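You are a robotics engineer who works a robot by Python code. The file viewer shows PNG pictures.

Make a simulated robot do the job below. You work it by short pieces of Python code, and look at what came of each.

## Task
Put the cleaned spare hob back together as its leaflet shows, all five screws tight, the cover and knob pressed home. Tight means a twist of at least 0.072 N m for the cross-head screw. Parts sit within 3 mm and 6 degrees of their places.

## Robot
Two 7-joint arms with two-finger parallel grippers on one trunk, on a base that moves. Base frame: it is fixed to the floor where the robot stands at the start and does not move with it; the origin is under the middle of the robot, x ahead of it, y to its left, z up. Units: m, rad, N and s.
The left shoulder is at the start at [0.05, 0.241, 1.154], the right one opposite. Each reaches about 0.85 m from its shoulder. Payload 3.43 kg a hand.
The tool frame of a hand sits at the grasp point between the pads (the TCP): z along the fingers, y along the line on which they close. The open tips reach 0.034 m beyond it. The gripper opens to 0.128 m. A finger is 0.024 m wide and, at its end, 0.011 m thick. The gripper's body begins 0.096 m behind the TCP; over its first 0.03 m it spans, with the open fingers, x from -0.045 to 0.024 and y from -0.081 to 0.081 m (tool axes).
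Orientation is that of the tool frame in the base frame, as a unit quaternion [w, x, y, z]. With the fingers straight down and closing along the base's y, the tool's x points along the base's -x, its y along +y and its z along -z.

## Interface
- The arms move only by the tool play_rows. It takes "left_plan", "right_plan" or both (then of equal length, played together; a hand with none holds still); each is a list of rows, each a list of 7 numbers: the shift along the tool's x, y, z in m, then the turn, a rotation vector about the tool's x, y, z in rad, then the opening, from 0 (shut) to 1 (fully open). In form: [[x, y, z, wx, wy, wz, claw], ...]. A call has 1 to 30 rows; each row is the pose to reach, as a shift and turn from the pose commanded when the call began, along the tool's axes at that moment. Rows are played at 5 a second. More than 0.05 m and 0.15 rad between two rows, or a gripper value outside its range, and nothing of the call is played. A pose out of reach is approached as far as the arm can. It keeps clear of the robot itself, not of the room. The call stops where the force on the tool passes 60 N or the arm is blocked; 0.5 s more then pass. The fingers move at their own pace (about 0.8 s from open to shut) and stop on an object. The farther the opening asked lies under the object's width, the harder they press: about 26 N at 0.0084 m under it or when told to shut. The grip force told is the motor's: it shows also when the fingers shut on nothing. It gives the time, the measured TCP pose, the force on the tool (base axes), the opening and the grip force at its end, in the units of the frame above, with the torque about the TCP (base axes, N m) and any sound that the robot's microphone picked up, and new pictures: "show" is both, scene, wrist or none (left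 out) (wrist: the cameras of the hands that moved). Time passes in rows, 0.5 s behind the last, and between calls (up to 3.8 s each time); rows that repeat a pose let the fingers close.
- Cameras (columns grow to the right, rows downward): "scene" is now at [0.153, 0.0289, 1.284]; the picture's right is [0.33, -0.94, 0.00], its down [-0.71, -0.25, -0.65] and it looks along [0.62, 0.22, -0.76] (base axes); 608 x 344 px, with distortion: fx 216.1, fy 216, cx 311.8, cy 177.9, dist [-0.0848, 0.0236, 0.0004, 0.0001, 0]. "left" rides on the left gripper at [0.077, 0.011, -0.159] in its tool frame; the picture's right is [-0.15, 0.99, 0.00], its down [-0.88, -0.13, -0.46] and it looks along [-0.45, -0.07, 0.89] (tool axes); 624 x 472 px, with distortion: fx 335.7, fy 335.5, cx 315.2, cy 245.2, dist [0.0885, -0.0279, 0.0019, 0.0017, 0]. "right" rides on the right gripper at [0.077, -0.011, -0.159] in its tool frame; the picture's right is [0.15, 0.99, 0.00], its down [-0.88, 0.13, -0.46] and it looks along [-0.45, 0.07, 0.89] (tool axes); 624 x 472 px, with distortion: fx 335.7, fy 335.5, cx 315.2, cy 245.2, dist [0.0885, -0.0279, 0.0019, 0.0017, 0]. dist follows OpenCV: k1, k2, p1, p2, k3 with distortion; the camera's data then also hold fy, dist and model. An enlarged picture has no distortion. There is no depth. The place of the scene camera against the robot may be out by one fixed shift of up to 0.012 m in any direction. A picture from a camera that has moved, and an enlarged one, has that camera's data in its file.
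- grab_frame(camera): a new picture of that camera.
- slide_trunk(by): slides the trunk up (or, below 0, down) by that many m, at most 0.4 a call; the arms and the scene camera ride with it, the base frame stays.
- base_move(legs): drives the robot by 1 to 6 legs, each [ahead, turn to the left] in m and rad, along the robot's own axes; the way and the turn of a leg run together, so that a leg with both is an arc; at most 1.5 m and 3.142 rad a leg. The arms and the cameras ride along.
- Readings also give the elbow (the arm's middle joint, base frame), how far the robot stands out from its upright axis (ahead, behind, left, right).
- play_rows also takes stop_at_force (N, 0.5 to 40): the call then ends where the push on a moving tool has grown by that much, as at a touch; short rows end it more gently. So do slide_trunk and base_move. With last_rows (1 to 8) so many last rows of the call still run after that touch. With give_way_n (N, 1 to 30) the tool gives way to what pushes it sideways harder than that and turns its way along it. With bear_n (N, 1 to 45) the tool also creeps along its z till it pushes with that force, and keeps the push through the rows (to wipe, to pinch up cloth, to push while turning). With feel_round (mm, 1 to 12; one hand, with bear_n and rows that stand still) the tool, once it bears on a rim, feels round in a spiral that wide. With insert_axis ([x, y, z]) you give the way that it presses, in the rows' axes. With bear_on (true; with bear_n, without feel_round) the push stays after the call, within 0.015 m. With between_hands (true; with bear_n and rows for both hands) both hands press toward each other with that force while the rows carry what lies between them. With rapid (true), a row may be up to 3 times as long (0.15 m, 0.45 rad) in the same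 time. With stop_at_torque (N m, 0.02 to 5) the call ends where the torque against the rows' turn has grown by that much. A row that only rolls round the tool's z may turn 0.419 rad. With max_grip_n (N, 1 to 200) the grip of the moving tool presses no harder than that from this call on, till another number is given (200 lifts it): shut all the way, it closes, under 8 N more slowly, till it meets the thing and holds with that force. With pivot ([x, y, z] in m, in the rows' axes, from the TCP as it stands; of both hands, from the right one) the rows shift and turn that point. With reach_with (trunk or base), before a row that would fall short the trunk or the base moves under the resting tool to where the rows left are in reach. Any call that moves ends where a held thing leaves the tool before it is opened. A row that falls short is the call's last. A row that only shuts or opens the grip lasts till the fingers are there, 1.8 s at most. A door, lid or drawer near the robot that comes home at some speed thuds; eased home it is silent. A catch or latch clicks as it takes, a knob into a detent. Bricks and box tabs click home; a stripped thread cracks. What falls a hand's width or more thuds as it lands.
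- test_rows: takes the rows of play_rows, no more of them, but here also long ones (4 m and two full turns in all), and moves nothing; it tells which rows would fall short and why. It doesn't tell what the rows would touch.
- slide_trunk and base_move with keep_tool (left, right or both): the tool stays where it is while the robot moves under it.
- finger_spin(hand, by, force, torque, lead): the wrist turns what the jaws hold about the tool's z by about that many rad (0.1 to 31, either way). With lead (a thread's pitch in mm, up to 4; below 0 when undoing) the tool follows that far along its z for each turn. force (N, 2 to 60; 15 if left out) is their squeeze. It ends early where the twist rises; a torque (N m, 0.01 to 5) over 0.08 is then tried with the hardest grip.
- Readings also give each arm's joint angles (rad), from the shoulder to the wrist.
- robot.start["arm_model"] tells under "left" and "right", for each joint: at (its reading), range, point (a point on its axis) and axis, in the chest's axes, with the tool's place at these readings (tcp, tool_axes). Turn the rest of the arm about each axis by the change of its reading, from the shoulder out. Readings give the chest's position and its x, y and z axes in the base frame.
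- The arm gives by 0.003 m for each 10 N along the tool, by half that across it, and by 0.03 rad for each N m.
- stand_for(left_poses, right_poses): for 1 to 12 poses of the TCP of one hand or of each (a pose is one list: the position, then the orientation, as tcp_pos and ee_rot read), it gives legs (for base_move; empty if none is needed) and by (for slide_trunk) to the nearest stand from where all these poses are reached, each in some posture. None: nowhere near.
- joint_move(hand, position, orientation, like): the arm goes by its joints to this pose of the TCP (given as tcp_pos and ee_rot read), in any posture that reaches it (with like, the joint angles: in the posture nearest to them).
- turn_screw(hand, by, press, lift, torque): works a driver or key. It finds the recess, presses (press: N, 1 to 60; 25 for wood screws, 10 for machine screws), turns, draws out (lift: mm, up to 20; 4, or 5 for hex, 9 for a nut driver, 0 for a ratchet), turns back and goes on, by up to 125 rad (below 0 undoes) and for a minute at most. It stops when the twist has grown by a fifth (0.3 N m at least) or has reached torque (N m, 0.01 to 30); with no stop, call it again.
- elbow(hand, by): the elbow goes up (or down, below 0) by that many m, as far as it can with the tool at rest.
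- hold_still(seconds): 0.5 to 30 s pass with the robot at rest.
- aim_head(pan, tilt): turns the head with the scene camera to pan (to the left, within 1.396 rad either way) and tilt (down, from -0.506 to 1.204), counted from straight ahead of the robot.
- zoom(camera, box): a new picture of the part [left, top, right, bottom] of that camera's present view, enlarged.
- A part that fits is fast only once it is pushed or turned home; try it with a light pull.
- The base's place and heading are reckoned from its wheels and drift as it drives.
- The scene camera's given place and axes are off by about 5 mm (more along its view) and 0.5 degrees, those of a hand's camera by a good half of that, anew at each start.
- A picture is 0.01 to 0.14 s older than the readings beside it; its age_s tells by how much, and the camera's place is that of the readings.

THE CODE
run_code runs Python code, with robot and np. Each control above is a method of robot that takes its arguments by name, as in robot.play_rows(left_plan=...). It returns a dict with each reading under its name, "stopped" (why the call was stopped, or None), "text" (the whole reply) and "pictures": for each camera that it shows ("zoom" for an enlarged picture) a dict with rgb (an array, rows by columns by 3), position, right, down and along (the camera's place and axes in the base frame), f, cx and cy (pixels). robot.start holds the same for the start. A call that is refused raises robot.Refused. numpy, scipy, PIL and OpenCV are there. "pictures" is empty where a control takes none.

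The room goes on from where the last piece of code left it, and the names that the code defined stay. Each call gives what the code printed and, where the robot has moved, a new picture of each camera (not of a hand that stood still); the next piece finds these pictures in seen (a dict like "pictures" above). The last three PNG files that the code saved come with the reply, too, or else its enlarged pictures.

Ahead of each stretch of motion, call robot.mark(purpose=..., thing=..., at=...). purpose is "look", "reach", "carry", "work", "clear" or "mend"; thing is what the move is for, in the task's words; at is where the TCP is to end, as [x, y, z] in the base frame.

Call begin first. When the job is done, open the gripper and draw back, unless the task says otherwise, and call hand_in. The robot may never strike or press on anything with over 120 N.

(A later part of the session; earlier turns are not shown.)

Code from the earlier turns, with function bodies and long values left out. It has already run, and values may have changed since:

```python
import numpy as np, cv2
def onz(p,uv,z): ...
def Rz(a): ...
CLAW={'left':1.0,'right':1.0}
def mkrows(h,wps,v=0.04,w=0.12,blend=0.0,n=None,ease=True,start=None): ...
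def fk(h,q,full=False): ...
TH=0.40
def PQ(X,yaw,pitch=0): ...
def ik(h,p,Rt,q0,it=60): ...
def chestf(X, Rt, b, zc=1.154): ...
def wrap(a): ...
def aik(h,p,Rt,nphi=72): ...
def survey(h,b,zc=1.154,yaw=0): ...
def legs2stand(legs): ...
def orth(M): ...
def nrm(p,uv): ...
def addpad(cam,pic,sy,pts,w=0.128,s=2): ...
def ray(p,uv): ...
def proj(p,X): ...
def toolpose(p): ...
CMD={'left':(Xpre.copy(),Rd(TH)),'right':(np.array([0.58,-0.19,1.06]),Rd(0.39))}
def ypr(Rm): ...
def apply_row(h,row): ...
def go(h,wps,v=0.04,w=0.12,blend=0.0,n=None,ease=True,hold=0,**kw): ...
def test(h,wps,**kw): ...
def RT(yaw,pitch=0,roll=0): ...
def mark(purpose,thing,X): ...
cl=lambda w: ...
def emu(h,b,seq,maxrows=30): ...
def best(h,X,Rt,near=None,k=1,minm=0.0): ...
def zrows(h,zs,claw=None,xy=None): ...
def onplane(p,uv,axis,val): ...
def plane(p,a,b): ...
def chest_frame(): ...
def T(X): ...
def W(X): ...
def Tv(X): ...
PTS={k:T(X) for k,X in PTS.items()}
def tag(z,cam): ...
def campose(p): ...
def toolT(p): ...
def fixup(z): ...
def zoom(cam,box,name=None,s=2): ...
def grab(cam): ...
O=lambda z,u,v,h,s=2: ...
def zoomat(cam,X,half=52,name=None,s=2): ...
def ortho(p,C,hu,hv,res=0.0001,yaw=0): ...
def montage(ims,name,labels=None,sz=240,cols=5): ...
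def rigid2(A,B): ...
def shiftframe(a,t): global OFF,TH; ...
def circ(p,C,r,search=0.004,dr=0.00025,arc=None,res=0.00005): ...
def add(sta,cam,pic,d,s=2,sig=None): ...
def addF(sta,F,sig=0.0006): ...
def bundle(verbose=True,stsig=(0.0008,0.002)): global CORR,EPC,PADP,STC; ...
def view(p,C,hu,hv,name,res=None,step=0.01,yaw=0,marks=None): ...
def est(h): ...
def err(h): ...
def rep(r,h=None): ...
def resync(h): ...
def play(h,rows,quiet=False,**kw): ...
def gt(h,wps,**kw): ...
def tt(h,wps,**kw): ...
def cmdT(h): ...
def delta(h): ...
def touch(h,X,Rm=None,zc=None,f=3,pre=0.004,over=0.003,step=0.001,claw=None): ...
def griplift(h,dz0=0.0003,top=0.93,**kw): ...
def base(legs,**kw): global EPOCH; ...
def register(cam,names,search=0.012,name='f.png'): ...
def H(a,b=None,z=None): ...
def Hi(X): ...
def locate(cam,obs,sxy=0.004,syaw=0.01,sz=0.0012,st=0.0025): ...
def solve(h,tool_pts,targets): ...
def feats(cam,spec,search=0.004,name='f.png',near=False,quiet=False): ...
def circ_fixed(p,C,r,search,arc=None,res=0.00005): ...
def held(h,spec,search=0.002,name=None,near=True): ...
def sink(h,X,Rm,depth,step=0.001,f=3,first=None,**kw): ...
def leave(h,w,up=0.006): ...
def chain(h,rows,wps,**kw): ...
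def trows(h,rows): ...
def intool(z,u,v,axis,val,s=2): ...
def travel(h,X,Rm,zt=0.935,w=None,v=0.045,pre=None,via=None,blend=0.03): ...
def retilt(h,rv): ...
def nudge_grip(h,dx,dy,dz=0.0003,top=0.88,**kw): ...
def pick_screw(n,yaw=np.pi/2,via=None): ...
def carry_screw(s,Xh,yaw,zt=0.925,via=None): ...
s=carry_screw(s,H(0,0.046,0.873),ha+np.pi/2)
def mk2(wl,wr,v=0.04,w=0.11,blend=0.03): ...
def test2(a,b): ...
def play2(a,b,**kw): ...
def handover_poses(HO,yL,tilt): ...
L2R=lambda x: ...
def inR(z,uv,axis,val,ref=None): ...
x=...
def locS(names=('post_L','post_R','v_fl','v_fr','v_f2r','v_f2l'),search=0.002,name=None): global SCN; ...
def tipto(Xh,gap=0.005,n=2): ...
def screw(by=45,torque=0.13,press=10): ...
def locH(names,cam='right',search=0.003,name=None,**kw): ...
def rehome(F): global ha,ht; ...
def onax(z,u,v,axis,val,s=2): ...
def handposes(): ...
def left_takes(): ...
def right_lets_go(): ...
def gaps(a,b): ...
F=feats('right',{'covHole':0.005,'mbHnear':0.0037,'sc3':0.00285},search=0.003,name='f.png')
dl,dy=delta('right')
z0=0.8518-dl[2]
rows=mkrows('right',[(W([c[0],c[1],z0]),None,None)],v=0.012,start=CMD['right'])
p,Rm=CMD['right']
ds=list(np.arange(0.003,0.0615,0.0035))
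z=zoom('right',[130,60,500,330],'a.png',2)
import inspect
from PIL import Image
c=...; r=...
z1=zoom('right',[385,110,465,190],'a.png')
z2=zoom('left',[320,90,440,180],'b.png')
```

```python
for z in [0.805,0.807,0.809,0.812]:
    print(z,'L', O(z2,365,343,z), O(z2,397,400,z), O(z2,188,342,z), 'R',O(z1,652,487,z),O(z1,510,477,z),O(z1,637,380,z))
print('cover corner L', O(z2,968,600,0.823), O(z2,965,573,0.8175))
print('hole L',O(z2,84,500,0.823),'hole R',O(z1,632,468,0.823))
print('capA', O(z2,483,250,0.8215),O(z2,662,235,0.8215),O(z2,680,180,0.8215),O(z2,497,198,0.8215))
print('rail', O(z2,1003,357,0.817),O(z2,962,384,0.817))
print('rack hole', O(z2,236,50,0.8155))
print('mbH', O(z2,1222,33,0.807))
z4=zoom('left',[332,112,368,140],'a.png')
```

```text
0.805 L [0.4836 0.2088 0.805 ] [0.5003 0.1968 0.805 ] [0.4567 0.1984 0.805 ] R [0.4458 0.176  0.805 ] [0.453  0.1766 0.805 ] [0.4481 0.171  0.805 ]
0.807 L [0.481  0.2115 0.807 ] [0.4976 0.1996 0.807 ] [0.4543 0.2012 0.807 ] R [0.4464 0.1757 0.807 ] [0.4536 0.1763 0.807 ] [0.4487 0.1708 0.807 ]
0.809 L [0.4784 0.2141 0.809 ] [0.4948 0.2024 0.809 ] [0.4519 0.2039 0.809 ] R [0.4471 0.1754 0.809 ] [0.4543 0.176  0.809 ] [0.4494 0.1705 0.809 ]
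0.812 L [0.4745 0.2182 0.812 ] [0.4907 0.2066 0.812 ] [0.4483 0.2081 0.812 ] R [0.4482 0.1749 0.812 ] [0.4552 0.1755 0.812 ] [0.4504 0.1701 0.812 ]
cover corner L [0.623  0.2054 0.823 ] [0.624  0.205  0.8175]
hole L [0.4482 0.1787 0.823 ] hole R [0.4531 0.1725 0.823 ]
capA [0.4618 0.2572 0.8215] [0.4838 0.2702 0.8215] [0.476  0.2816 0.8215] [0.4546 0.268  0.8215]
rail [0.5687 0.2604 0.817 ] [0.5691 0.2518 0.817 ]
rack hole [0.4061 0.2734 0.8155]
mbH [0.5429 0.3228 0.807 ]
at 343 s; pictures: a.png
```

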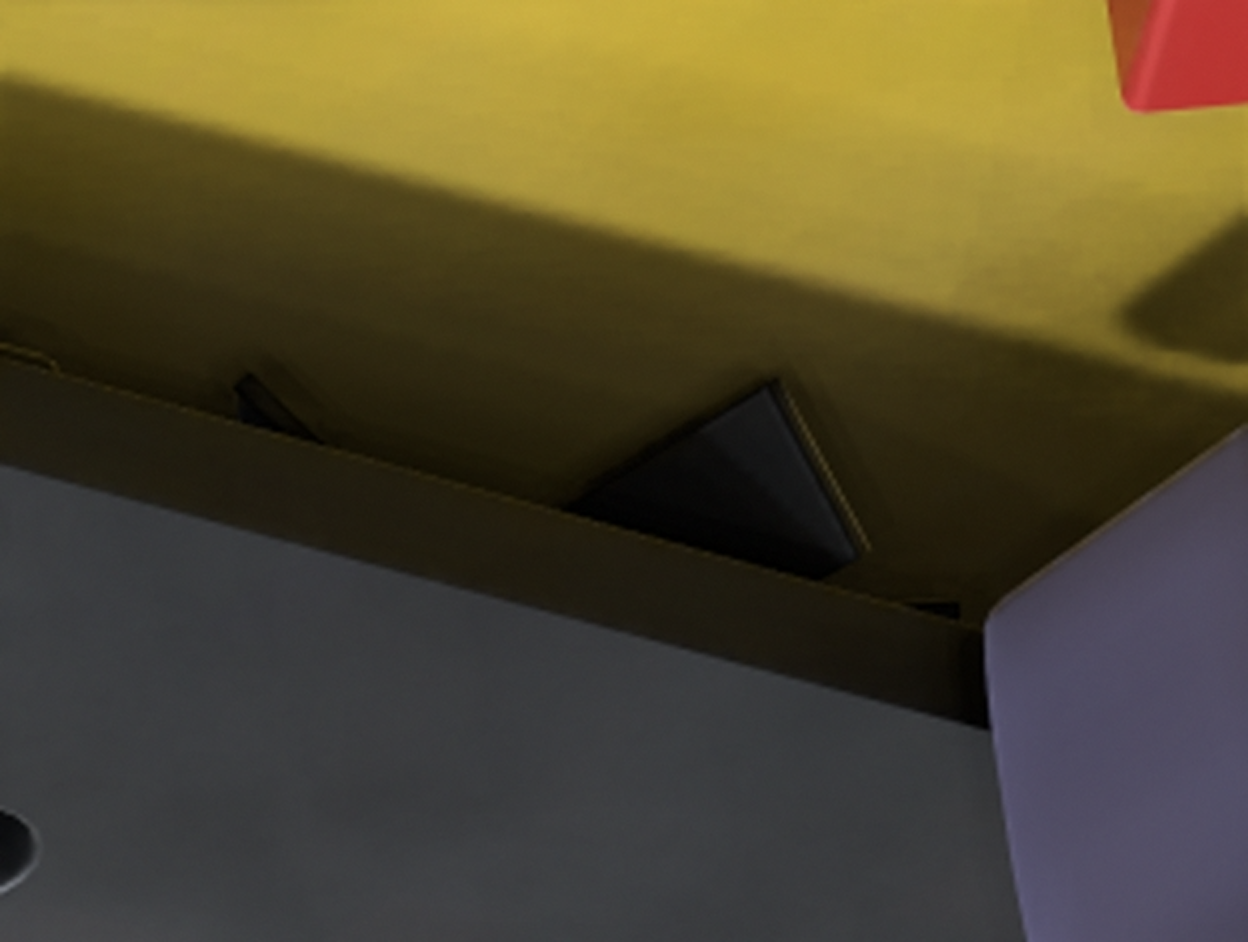

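```python
print({k:np.round(v,4) for k,v in PTS.items()})
z5=zoom('right',[400,200,560,360],'a.png')
z6=zoom('right',[90,215,250,335],'b.png')
```

```text
{'brkHfar': array([0.669 , 0.442 , 0.8075]), 'brkHnear': array([0.5778, 0.4292, 0.8075]), 'brk_L': array([ 0.6718, -0.3632,  0.8206]), 'brk_R': array([ 0.6771, -0.4549,  0.8208]), 'capB_tbl': array([ 0.7684, -0.1119,  0.8211]), 'capB_tfl': array([ 0.7546, -0.1109,  0.8217]), 'capTop': array([0.7438, 0.2203, 0.8149]), 'covFL': array([0.6225, 0.2488, 0.8241]), 'covFR': array([ 0.6233, -0.0512,  0.8241]), 'covFRi': array([ 0.6192, -0.0213,  0.8252]), 'covHole': array([0.4521, 0.2144, 0.8216]), 'dispHL': array([0.8074, 0.4055, 0.8062]), 'dispHR': array([0.8076, 0.2349, 0.8066]), 'fuseC': array([ 0.6809, -0.0333,  0.8089]), 'hang': array([ 0.6988, -0.0863,  0.8361]), 'hub': array([0.7485, 0.0943, 0.8335]), 'mbHnear': array([0.5451, 0.3325, 0.807 ]), 'pinD_L': array([ 0.456 , -0.3375,  0.8403]), 'pinD_R': array([ 0.4655, -0.5056,  0.8418]), 'pinM_L': array([ 0.5591, -0.3282,  0.8222]), 'pinM_R': array([ 0.5697, -0.5036,  0.8229]), 'post_L': array([ 0.6362, -0.3355,  0.8382]), 'post_R': array([ 0.645 , -0.487 ,  0.8388]), 'post_front': array([ 0.5086, -0.4188,  0.8391]), 'rim_FL': array([ 0.4227, -0.3068,  0.8598]), 'rim_FR': array([ 0.4367, -0.5407,  0.8619]), 'tabF': array([0.66  , 0.0947, 0.8192]), 'tabL': array([0.793 , 0.1705, 0.8185]), 'tabR': array([0.7922, 0.0177, 0.8192]), 'v_bl': array([ 0.7017, -0.3937,  0.8111]), 'v_br': array([ 0.7033, -0.4214,  0.8114]), 'v_fl': array([ 0.6458, -0.397 ,  0.811 ]), 'v_fr': array([ 0.6474, -0.4247,  0.8115]), 'mbHfar': array([0.7214, 0.3323, 0.8065]), 'gL_top': array([ 0.711 , -0.3627,  0.8434]), 'gR_top': array([ 0.7174, -0.4476,  0.8426]), 'ldR_bi': array([ 0.5992, -0.4957,  0.8147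]), 'ldR_bo': array([ 0.5999, -0.5072,  0.815 ]), 'ldR_fi': array([ 0.5392, -0.4994,  0.815 ]), 'ldR_fo': array([ 0.5405, -0.511 ,  0.8149]), 'sc1': array([0.4066, 0.2857, 0.8207]), 'sc2': array([0.4067, 0.3208, 0.8205]), 'sc3': array([0.4069, 0.3559, 0.8206]), 'sc4': array([0.4069, 0.3911, 0.8201]), 'cA1': array([0.4855, 0.28  , 0.8203]), 'cA2': array([0.4643, 0.2661, 0.8219]), 'cA3': array([0.4574, 0.2777, 0.8224]), 'cA4': array([0.4785, 0.2912, 0.8212])}
at 343 s; pictures: a.png, b.png
```

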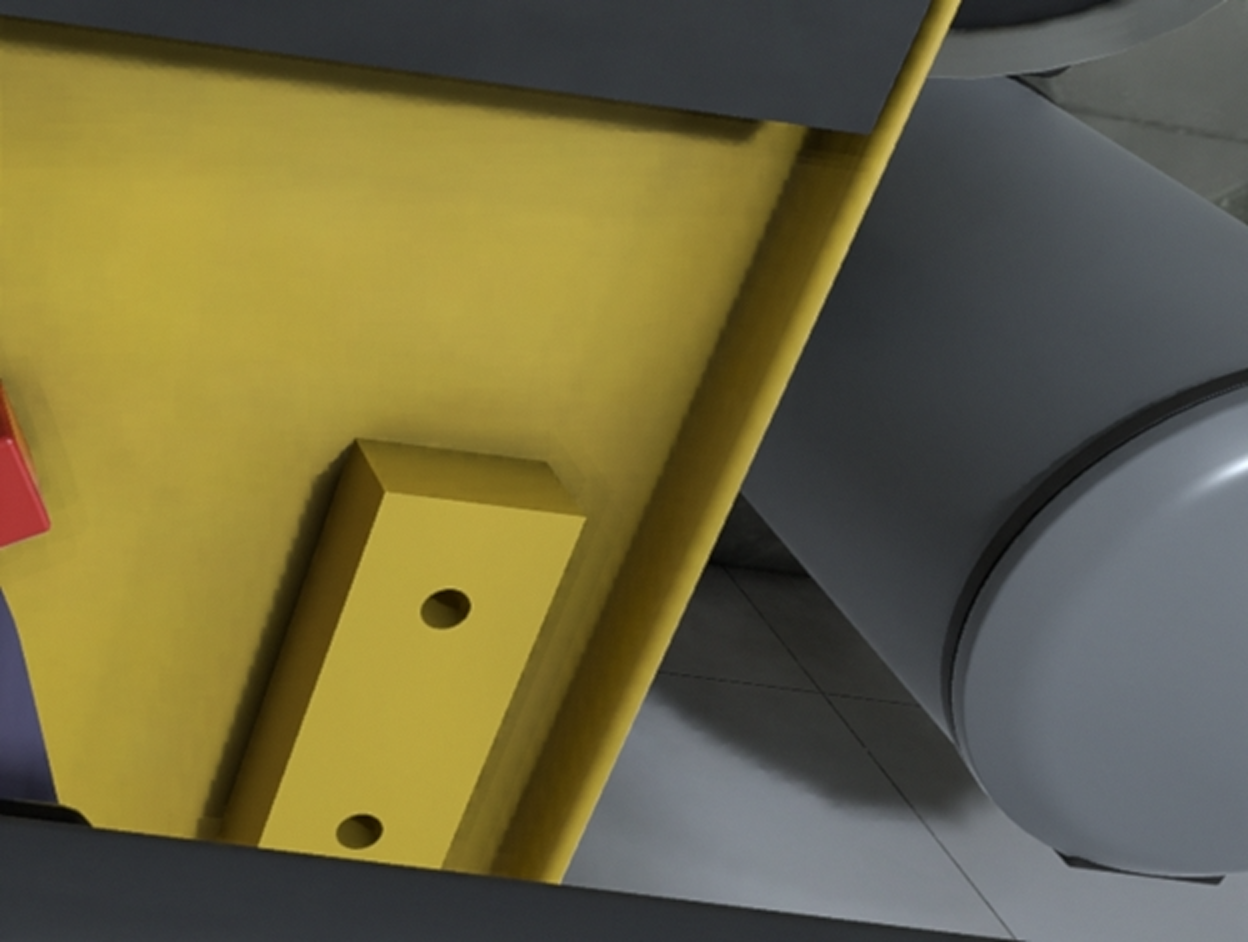

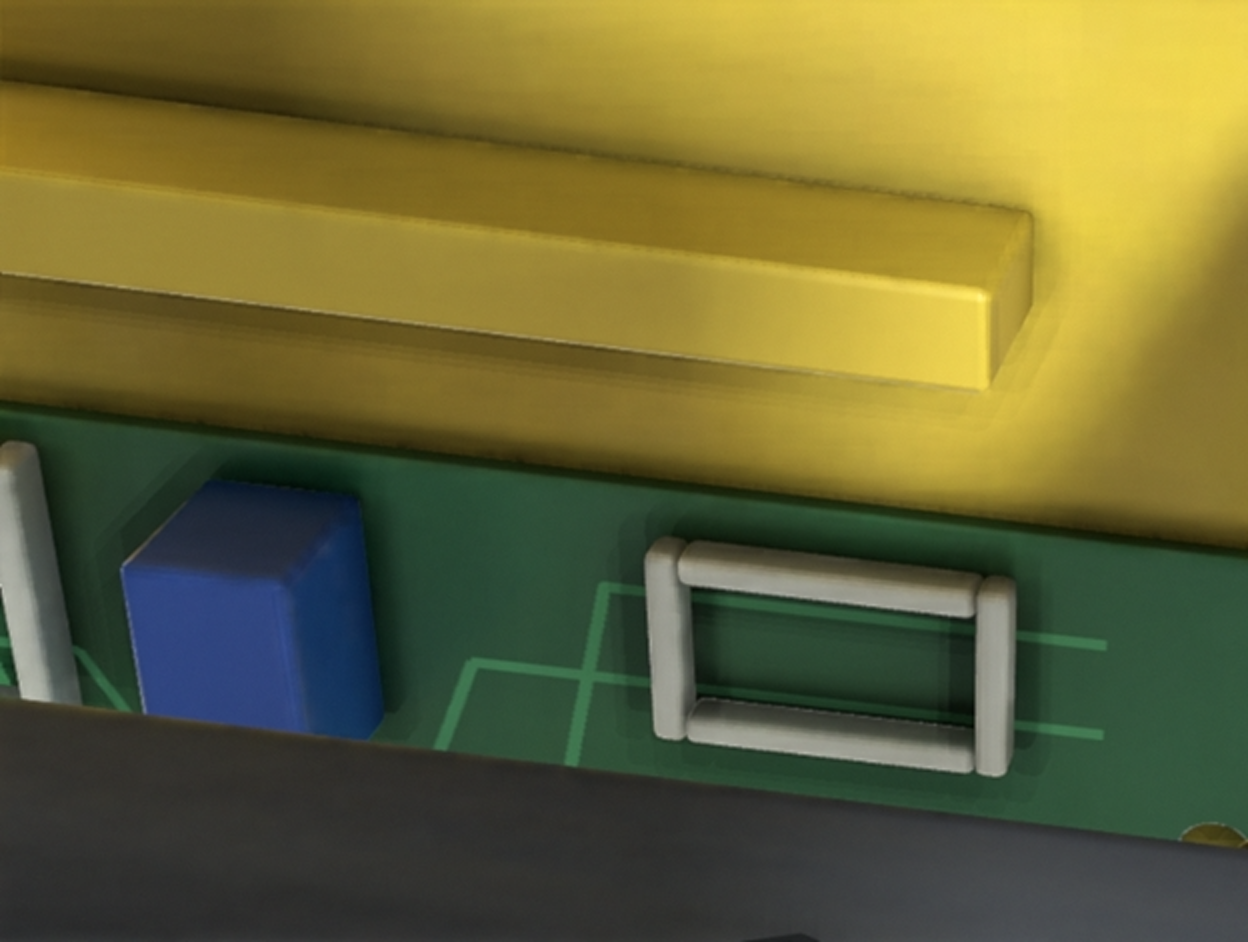

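```python
print('rack',O(z5,445,608,0.8155),O(z5,359,831,0.8155),'capA',O(z5,48,528,0.8215), O(z5,8,440,0.8215))
print('cover corner near', O(z5,872,135,0.822))
print('mbH',O(z6,1214,842,0.807),'rail',O(z6,985,292,0.817),O(z6,987,388,0.817))
Image.new('RGB',(8,8)).save('x.png')
```

```text
rack [0.4046 0.2745 0.8155] [0.4042 0.31   0.8155] capA [0.4563 0.2666 0.8215] [0.4635 0.2557 0.8215]
cover corner near [0.3842 0.2061 0.822 ]
mbH [0.5443 0.3211 0.807 ] rail [0.5654 0.2569 0.817 ] [0.565  0.2662 0.817 ]
at 343 s; pictures: x.png
```

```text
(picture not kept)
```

```python
def enh(z,name,g=0.45,s=2):
    im=z['rgb'].astype(np.float32)/255
    im=np.clip(im*2.2,0,1)**g
    I=Image.fromarray((im*255).astype(np.uint8)); I=I.resize((I.width*s,I.height*s),Image.BICUBIC); I.save(name)
print(type(z4), z4.keys() if hasattr(z4,'keys') else None)
enh(z4,'a.png'); 
z7=zoom('right',[410,137,442,161]); enh(z7,'b.png')
```

```text
<class 'dict'> dict_keys(['position', 'right', 'down', 'along', 'f', 'cx', 'cy', 'age_s', 'rgb', 'cam', 'P', 'Q', 'ep'])
at 343 s; pictures: a.png, b.png
```

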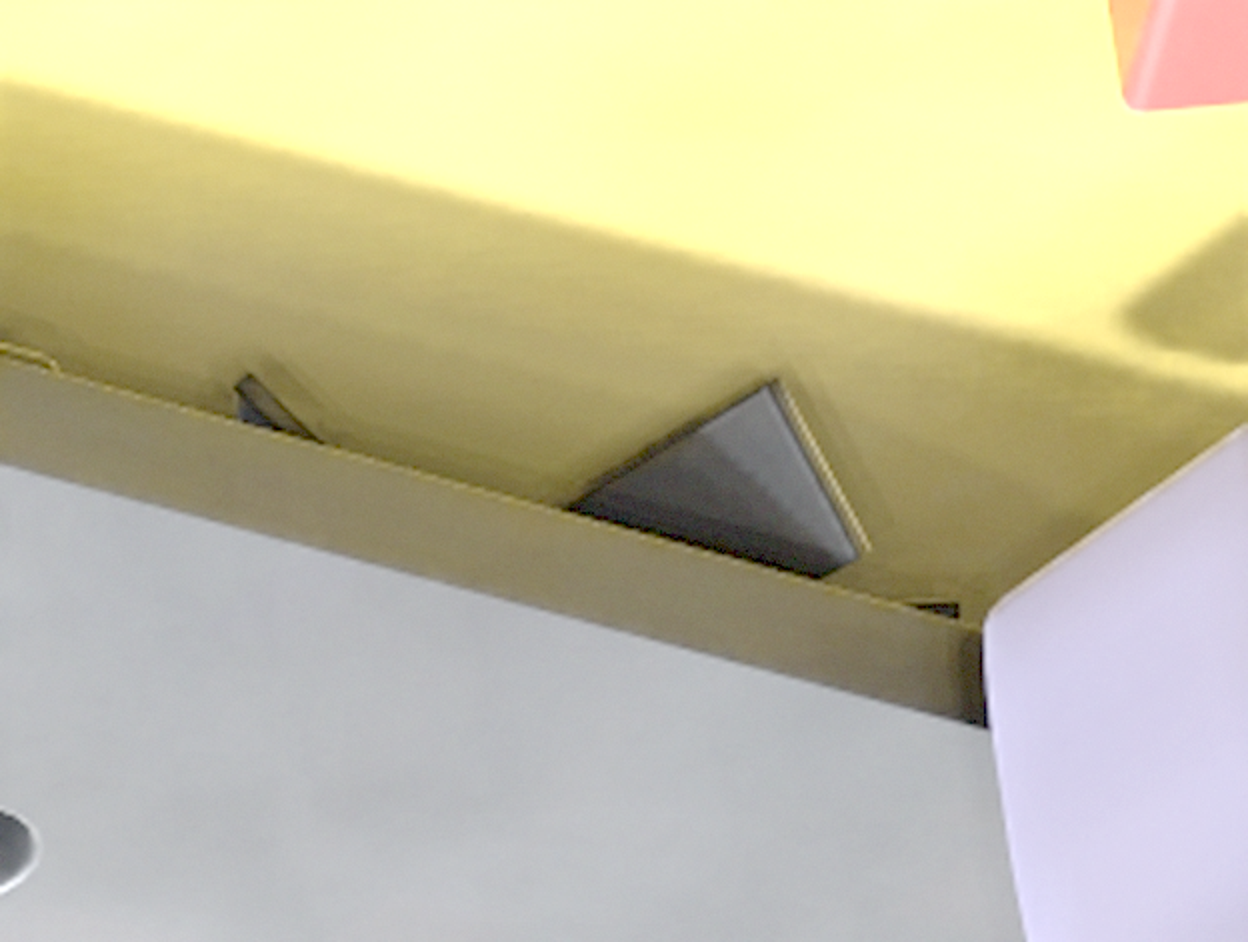

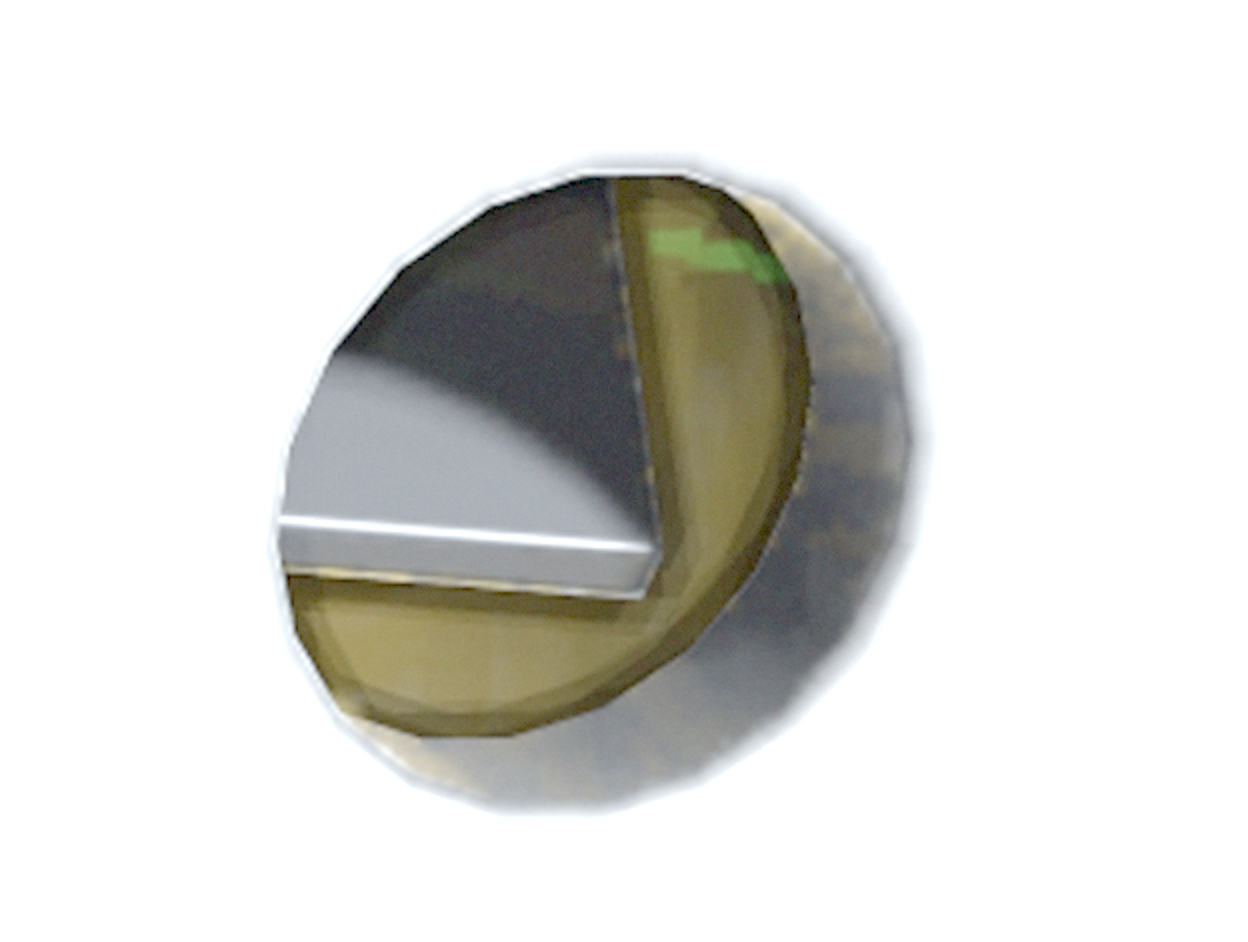

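```python
from scipy.optimize import least_squares
from scipy.spatial.transform import Rotation as Rot
def ray(z,u,v):
    a=O(z,u,v,0.80); b=O(z,u,v,0.90); 
    return np.array(a),np.array(b)
def camT(z): return np.array(T(np.array(z['position'])))
def rdist(z,u,v,X,dc=np.zeros(3),dr=np.zeros(3)):
    a=np.array(T(onz(z,(u/2,v/2),0.8))) if False else np.array(O(z,u,v,0.8))
    c=camT(z); d=(a-c)/np.linalg.norm(a-c); d=Rot.from_rotvec(dr).apply(d); c=c+dc
    return np.cross(X-c,d),c,d
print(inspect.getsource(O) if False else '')
print(O(z4,775,380,0.807), camT(z4), camT(z7))
def corner(p,k,side,r=None,top=1):
    cu,cv,th,Ro,c,ph,zc=p[:7]; a=th+k*2*np.pi/7
    d=np.array([np.cos(a),np.sin(a),0]); t=np.array([np.sin(a),-np.cos(a),0]) # clockwise
    w=np.cos(ph)*t+np.sin(ph)*np.array([0,0,1.]); n=-np.sin(ph)*t+np.cos(ph)*np.array([0,0,1.])
    return np.array([cu,cv,zc])+(Ro if r is None else r)*d+side*c*w+top*p[7]*n, d, w
def res(x):
    p=x[:8]; dcL=x[8:11]; drL=x[11:14]; dcR=x[14:17]; drR=x[17:20]; sh=np.array([x[20],x[21],0]); hole=x[22:25]; cf=x[25:28]
    r=[]
    L=lambda z,u,v,X,s=1e-4:r.extend(rdist(z,u,v,X,dcL,drL)[0]/s)
    R_=lambda z,u,v,X,s=1e-4:r.extend(rdist(z,u,v,X,dcR,drR)[0]/s)
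    def line(z,u,v,X,dd,dc,dr,s=1e-4):
        _,c,d=rdist(z,u,v,X,dc,dr); n=np.cross(d,dd); r.append((X-c)@n/np.linalg.norm(n)/s)
    L(z4,778,379,corner(p,0,-1,top=-1)[0],2e-4); L(z4,857,556,corner(p,0,1)[0],2e-4); L(z4,871,548,corner(p,0,1,top=-1)[0],3e-4)
    X,d,w=corner(p,0,-1,top=-1); line(z4,567,509,X,d,dcL,drL,2e-4)
    X,d,w=corner(p,0,1); line(z4,820,577,X,d,dcL,drL,2e-4)
    L(z4,248,373,corner(p,1,-1,top=-1)[0],3e-4); X,d,w=corner(p,1,-1,top=-1); line(z4,322,440,X,w,dcL,drL,3e-4)
    L(z4,959,603,corner(p,-1,-1,top=-1)[0],4e-4)
    R_(z7,660,549,corner(p,2,1)[0]); R_(z7,643,597,corner(p,2,1,top=-1)[0])
    X,d,w=corner(p,2,1); line(z7,282,519,X,d,dcR,drR); line(z7,612,182,X,w,dcR,drR)
    r1=np.array([0.4066,0.2857,0.8155])+sh; r2=np.array([0.4067,0.3208,0.8155])+sh; mb=PTS['mbHnear']+sh
    L(z2,236,50,r1,5e-4); L(z2,1222,33,mb,5e-4); R_(z5,445,608,r1,5e-4); R_(z5,359,831,r2,5e-4); R_(z6,1214,842,mb,7e-4)
    for (u,v,n) in [(483,250,'cA2'),(662,235,'cA1'),(680,180,'cA4'),(497,198,'cA3')]:
        L(z2,u,v,np.r_[PTS[n][:2],0.8215]+sh,1e-3)
    L(z2,84,500,hole,2e-4); R_(z1,632,468,hole,2e-4)
    L(z2,968,600,cf,2e-4)
    r.extend((cf-np.array([0.623,0.205,0.823]))/0.005)
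    r.extend(dcL/0.002); r.extend(drL/0.005); r.extend(dcR/0.001); r.extend(drR/0.003)
    r.append((p[7]-0.0006)/0.0002)
    return np.array(r)
x0=np.r_[0.479,0.175,1.35,0.033,0.007,0.5,0.809,0.0006,np.zeros(12),-0.002,-0.011,0.452,0.173,0.82,0.623,0.205,0.823]
s=least_squares(res,x0,x_scale=1e-3); x=s.x
print(np.round(x,4),s.cost); print(np.round(res(x),1))
for k in [-1,0,1]:
    print(k,np.round(corner(x,k,-1)[0],4),np.round(corner(x,k,1)[0],4))
Image.new('RGB',(8,8)).save('x.png')
```

```text
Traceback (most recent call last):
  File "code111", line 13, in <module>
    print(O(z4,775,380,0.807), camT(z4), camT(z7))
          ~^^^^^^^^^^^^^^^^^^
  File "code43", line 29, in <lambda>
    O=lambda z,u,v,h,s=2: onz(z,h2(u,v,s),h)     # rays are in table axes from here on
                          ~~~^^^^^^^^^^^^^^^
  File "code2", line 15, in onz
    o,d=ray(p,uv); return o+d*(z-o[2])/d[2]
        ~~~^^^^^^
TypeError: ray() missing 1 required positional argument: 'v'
at 343 s; pictures: none, as the robot has not moved
```

```python
import linecache,re
SRC={k:''.join(v[2]) for k,v in linecache.cache.items() if k.startswith('code') and len(v)>2}
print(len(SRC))
def src(name,last=True):
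    out=[]
    for k in sorted(SRC,key=lambda s:int(s[4:])):
        L=SRC[k].split('\n')
        for i,l in enumerate(L):
            if re.match(rf'(def {name}\(|{name}\s*=\s*lambda)',l):
                j=i+1
                while j<len(L) and (L[j].startswith(' ') or L[j]==''): j+=1
                out.append((k,'\n'.join(L[i:j])))
    return out[-1:] if last else out
for n in ['ray','camT','rdist']:
    for k,t in src(n,False): print('#',k); print(t)
```

```text
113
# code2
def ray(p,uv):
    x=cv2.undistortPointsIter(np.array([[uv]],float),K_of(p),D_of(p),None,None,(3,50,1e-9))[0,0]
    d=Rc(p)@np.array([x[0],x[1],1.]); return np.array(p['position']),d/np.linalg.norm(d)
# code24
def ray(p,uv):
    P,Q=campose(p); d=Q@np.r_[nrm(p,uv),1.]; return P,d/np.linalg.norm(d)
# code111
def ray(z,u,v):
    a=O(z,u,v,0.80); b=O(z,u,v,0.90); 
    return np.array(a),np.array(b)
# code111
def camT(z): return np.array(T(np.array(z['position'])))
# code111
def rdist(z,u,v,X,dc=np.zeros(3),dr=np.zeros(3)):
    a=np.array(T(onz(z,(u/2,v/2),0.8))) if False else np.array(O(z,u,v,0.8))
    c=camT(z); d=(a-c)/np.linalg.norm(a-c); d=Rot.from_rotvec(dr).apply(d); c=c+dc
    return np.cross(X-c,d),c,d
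at 343 s; pictures: none, as the robot has not moved
```

```python
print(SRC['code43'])
import re
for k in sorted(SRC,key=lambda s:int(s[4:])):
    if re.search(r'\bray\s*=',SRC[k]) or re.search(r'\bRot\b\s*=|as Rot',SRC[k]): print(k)
for n in ['campose','nrm','tri','proj','toolT','intool','feats','held','delta','locH','locS','rehome','solve','register','shiftframe','circ','zoom','zoomat','grab']:
    for k,t in src(n): print('#',k); print(t)
```

```text
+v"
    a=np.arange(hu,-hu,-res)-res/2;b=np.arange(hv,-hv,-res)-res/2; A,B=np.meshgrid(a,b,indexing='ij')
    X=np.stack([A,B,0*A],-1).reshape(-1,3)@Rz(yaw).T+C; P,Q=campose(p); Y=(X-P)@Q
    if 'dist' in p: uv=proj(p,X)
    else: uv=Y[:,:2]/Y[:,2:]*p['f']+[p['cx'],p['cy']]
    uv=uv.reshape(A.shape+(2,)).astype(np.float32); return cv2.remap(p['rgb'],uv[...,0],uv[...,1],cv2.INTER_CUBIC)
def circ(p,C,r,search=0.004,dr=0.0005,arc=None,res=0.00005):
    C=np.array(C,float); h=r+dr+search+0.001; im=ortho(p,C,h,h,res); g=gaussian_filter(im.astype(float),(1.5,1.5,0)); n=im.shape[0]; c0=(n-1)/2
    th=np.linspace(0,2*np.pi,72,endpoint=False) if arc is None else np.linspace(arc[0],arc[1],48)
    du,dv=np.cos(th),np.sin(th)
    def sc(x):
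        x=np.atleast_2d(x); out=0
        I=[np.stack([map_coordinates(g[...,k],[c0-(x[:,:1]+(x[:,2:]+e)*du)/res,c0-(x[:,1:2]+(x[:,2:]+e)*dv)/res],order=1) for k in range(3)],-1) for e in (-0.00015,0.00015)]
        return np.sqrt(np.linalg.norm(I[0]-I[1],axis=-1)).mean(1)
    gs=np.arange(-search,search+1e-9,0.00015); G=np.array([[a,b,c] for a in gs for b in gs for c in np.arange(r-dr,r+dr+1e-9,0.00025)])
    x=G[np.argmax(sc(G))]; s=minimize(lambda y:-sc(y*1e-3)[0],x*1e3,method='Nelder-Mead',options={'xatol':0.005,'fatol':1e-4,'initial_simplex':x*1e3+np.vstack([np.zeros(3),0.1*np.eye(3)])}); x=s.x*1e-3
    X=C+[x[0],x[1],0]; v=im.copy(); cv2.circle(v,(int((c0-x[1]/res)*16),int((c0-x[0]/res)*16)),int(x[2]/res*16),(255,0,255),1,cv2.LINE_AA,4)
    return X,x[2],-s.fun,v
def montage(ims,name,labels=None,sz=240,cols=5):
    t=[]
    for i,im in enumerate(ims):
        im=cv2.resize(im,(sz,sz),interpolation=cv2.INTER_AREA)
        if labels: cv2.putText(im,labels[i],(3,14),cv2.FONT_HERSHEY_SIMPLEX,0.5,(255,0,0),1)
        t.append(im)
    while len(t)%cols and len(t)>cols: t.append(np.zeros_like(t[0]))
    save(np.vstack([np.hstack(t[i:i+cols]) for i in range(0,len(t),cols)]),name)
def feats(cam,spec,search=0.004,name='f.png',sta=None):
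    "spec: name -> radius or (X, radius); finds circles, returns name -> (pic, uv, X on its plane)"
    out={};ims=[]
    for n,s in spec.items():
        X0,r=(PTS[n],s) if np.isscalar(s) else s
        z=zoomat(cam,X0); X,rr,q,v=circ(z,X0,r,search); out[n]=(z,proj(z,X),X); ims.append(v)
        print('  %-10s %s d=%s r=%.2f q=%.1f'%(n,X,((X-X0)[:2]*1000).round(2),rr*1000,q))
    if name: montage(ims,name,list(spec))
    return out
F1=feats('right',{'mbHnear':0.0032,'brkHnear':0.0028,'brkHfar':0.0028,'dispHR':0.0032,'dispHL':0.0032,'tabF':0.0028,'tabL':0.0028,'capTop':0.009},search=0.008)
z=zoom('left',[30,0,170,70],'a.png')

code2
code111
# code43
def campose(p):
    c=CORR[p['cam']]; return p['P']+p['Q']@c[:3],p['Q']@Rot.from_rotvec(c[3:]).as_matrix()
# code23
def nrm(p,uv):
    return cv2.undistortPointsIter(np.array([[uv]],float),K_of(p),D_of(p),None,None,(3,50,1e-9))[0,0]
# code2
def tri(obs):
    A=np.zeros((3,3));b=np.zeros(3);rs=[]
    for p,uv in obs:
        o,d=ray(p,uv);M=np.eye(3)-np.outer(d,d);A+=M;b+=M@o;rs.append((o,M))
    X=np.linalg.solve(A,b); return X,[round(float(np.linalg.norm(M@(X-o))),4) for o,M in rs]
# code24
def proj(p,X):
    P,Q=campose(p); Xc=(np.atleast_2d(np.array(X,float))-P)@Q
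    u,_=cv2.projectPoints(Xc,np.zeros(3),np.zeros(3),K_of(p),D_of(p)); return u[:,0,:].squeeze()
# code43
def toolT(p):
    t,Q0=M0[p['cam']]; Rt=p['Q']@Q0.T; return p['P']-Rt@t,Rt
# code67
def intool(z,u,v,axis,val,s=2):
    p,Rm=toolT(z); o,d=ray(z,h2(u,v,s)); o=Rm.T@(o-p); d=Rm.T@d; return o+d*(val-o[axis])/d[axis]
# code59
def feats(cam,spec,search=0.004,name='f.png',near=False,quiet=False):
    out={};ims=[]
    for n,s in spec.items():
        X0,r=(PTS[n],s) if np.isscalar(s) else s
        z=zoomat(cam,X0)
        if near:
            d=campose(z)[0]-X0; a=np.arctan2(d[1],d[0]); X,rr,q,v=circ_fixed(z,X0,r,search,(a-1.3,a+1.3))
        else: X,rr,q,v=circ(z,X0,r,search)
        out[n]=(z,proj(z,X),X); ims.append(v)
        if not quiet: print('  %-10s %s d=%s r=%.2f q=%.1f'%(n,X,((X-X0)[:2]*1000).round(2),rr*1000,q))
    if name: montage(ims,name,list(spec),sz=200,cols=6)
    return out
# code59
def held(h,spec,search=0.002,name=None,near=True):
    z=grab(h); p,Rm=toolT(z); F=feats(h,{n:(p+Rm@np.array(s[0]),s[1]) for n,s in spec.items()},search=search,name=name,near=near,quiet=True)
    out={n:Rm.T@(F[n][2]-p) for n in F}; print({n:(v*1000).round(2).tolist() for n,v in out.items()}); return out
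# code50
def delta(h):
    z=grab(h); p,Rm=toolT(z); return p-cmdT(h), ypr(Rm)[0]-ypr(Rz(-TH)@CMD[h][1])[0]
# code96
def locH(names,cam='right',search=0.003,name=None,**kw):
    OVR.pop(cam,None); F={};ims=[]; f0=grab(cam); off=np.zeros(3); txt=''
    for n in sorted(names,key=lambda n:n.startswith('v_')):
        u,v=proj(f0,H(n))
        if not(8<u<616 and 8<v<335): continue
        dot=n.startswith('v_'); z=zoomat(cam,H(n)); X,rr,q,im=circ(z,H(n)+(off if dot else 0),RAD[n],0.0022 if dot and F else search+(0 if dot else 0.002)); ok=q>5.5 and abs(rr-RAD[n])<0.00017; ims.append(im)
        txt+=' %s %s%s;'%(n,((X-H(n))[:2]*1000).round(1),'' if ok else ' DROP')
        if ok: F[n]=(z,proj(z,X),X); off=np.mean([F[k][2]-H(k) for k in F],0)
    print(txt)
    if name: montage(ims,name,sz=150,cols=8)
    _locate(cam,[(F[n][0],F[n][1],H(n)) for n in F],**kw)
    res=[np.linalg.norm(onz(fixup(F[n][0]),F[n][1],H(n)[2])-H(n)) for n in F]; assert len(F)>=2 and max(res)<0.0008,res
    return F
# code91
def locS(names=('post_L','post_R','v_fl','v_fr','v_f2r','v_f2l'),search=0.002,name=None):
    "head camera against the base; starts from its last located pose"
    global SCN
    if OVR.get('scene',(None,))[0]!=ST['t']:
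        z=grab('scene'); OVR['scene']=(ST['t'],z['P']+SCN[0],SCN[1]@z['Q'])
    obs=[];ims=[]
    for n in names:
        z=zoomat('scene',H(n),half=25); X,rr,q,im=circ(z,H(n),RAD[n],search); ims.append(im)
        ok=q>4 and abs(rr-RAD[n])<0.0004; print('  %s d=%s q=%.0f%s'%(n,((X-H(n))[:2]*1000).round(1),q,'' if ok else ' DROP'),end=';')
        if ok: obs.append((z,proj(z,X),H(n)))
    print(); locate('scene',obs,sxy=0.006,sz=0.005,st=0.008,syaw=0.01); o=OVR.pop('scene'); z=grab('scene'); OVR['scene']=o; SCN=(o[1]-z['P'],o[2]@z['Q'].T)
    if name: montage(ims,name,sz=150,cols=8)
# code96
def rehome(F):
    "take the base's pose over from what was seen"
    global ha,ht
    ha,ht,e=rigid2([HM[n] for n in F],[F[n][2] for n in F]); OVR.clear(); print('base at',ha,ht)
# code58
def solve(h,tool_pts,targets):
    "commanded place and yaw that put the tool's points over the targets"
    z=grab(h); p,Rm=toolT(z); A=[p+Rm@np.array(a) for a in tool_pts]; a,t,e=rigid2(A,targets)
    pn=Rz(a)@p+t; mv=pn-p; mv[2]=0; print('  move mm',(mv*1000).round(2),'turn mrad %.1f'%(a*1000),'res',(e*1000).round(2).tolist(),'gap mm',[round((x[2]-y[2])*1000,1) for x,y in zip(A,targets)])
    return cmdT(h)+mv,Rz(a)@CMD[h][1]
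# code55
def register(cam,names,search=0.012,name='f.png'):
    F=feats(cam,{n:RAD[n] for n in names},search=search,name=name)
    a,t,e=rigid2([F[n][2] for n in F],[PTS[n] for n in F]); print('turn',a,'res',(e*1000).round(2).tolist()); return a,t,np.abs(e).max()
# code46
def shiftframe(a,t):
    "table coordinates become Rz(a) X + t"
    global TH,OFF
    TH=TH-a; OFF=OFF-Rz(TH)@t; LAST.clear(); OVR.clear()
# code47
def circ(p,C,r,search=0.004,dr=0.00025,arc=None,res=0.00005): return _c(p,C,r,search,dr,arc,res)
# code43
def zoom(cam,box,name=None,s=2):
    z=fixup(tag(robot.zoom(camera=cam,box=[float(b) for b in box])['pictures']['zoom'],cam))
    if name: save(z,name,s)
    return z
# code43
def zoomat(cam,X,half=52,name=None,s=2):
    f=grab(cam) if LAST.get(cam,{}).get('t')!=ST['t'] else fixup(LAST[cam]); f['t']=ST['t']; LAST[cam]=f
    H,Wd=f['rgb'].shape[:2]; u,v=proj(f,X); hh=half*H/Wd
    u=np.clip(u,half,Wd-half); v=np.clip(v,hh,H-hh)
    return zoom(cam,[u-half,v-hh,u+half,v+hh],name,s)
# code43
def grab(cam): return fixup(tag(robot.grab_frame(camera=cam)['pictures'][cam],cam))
at 343 s; pictures: none, as the robot has not moved
```

```python
for n in ['gt','go','play','mkrows','zrows','chain','trows','travel','leave','touch','sink','griplift','nudge_grip','mk2','play2','test2','gaps','base','est','err','resync','retilt','cl','mark','pick_screw','carry_screw','tipto','screw','handposes','handover_poses','left_takes','right_lets_go','RT','tt','H','Hi']:
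    for k,t in src(n): print('#',k); print(t)
```

```text
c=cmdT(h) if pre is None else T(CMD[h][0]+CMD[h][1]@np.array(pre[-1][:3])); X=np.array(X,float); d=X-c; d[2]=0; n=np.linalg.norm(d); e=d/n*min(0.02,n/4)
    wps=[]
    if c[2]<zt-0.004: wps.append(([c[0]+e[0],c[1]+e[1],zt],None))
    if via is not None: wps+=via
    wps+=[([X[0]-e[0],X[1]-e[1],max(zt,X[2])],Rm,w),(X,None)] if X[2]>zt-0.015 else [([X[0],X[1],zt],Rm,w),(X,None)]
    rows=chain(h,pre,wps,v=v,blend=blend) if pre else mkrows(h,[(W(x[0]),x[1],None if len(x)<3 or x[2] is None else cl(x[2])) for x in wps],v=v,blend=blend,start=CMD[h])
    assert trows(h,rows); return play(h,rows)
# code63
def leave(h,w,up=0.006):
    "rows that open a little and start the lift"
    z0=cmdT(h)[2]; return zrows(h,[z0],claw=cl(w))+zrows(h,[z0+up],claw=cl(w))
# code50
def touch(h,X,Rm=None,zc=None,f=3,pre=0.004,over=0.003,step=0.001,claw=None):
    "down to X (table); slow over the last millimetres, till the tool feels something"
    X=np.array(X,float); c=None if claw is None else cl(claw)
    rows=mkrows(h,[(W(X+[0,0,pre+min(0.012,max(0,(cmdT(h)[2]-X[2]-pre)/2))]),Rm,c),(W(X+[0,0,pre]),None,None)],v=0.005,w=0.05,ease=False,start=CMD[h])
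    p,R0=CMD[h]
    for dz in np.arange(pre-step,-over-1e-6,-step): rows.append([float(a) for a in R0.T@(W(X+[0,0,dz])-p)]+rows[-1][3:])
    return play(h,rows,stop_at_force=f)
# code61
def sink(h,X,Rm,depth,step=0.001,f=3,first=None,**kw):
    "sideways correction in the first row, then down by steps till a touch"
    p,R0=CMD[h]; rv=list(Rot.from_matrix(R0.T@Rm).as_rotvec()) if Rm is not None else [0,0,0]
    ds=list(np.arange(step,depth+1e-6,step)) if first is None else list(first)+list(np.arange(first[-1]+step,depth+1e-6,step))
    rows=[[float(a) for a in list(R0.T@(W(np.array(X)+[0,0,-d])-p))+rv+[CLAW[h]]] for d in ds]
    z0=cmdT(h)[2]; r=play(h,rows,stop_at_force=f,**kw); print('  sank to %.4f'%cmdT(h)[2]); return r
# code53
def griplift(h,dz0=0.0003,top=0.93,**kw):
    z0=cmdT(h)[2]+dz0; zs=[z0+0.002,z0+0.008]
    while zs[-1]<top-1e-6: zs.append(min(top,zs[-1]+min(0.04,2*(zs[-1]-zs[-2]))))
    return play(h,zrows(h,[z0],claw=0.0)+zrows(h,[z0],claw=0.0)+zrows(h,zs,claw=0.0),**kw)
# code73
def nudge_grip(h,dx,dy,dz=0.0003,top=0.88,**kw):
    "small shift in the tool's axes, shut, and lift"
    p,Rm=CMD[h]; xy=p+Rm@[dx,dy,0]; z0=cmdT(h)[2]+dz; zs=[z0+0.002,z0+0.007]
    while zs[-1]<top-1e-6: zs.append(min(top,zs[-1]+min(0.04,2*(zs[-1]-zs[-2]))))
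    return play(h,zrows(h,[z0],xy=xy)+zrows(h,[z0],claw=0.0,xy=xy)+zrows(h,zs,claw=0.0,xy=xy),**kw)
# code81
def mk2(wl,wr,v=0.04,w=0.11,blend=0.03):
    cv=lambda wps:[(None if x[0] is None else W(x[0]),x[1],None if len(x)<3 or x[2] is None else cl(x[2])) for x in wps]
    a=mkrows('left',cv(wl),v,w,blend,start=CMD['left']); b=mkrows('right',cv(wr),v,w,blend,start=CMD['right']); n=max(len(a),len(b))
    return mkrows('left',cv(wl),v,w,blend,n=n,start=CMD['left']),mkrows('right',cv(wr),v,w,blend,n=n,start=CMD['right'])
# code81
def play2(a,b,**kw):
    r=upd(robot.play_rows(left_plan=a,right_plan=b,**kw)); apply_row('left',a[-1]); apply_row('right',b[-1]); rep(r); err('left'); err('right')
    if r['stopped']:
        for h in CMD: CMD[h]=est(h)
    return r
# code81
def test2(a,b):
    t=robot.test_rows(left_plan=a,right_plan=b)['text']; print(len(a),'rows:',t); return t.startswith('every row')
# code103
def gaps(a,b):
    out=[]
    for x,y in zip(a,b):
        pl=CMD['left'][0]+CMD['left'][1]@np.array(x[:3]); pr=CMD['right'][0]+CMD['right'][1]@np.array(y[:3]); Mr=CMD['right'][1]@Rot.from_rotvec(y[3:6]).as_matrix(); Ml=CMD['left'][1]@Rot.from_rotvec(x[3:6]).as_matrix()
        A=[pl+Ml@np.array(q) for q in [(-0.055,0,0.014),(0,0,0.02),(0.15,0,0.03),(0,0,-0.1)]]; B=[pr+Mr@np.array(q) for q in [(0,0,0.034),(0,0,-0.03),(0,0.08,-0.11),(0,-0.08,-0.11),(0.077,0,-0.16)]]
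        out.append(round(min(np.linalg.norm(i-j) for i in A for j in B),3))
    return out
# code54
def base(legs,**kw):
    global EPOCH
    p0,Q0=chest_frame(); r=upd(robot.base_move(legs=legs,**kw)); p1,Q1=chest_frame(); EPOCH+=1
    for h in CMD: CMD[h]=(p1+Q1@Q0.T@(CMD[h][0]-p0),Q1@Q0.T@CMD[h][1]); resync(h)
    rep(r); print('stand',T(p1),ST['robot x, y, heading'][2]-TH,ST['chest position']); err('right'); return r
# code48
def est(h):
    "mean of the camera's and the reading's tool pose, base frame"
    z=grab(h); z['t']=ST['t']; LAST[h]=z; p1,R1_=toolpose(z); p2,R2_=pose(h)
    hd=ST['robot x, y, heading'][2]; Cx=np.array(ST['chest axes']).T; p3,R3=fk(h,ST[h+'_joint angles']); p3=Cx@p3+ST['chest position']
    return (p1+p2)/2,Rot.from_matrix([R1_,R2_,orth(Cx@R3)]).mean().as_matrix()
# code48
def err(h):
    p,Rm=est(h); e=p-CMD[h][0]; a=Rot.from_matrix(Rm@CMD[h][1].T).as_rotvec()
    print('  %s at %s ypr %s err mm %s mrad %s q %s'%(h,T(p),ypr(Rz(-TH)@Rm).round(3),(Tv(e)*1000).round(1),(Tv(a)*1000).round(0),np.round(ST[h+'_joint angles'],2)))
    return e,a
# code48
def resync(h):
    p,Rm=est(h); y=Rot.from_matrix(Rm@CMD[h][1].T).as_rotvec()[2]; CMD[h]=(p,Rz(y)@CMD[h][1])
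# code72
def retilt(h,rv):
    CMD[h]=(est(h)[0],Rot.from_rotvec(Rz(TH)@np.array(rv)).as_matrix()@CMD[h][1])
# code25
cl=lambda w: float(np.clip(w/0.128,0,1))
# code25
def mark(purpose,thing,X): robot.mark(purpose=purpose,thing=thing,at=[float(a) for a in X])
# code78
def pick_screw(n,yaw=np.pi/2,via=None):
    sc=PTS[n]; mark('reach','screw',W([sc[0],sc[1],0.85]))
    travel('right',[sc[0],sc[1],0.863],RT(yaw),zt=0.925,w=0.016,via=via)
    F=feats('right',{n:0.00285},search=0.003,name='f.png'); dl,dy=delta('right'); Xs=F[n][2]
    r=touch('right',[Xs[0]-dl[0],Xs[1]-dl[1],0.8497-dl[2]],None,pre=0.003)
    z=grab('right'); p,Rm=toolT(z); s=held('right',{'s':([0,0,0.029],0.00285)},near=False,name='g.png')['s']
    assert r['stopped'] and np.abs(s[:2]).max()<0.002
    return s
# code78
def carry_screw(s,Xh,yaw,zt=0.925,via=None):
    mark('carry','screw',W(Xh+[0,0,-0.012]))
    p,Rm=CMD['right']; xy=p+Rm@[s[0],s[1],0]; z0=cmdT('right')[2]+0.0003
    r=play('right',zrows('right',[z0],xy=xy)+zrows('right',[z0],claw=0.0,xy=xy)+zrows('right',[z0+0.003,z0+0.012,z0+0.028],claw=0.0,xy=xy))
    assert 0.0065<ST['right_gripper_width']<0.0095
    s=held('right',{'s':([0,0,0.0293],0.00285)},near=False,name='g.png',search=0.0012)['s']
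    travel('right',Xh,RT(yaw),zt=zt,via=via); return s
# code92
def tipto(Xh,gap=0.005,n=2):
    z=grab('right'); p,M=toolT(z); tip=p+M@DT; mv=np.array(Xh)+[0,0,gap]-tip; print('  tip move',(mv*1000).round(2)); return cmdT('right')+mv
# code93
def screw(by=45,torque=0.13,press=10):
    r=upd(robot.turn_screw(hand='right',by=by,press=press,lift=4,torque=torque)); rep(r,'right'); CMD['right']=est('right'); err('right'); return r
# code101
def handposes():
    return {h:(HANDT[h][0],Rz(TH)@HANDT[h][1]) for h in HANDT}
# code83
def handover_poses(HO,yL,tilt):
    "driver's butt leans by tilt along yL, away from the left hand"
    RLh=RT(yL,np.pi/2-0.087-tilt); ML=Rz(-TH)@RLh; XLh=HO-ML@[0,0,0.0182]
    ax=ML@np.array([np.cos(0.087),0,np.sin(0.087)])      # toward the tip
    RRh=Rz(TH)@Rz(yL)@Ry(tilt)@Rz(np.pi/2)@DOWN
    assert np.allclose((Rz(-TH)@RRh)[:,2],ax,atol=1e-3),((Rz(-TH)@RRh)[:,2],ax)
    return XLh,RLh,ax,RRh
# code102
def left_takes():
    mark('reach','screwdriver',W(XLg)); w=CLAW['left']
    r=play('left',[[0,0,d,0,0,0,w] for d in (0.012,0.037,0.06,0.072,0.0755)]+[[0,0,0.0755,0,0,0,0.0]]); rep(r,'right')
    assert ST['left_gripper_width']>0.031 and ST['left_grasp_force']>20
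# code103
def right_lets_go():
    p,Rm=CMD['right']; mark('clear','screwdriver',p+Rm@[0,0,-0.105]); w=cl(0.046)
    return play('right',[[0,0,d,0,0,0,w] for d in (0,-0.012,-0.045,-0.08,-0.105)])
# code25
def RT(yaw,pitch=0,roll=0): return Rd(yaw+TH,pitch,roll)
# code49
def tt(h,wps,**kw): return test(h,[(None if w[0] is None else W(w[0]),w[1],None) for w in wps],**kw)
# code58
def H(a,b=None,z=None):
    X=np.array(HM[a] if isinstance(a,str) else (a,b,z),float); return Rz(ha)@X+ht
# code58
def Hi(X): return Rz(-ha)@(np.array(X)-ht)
at 343 s; pictures: none, as the robot has not moved
```

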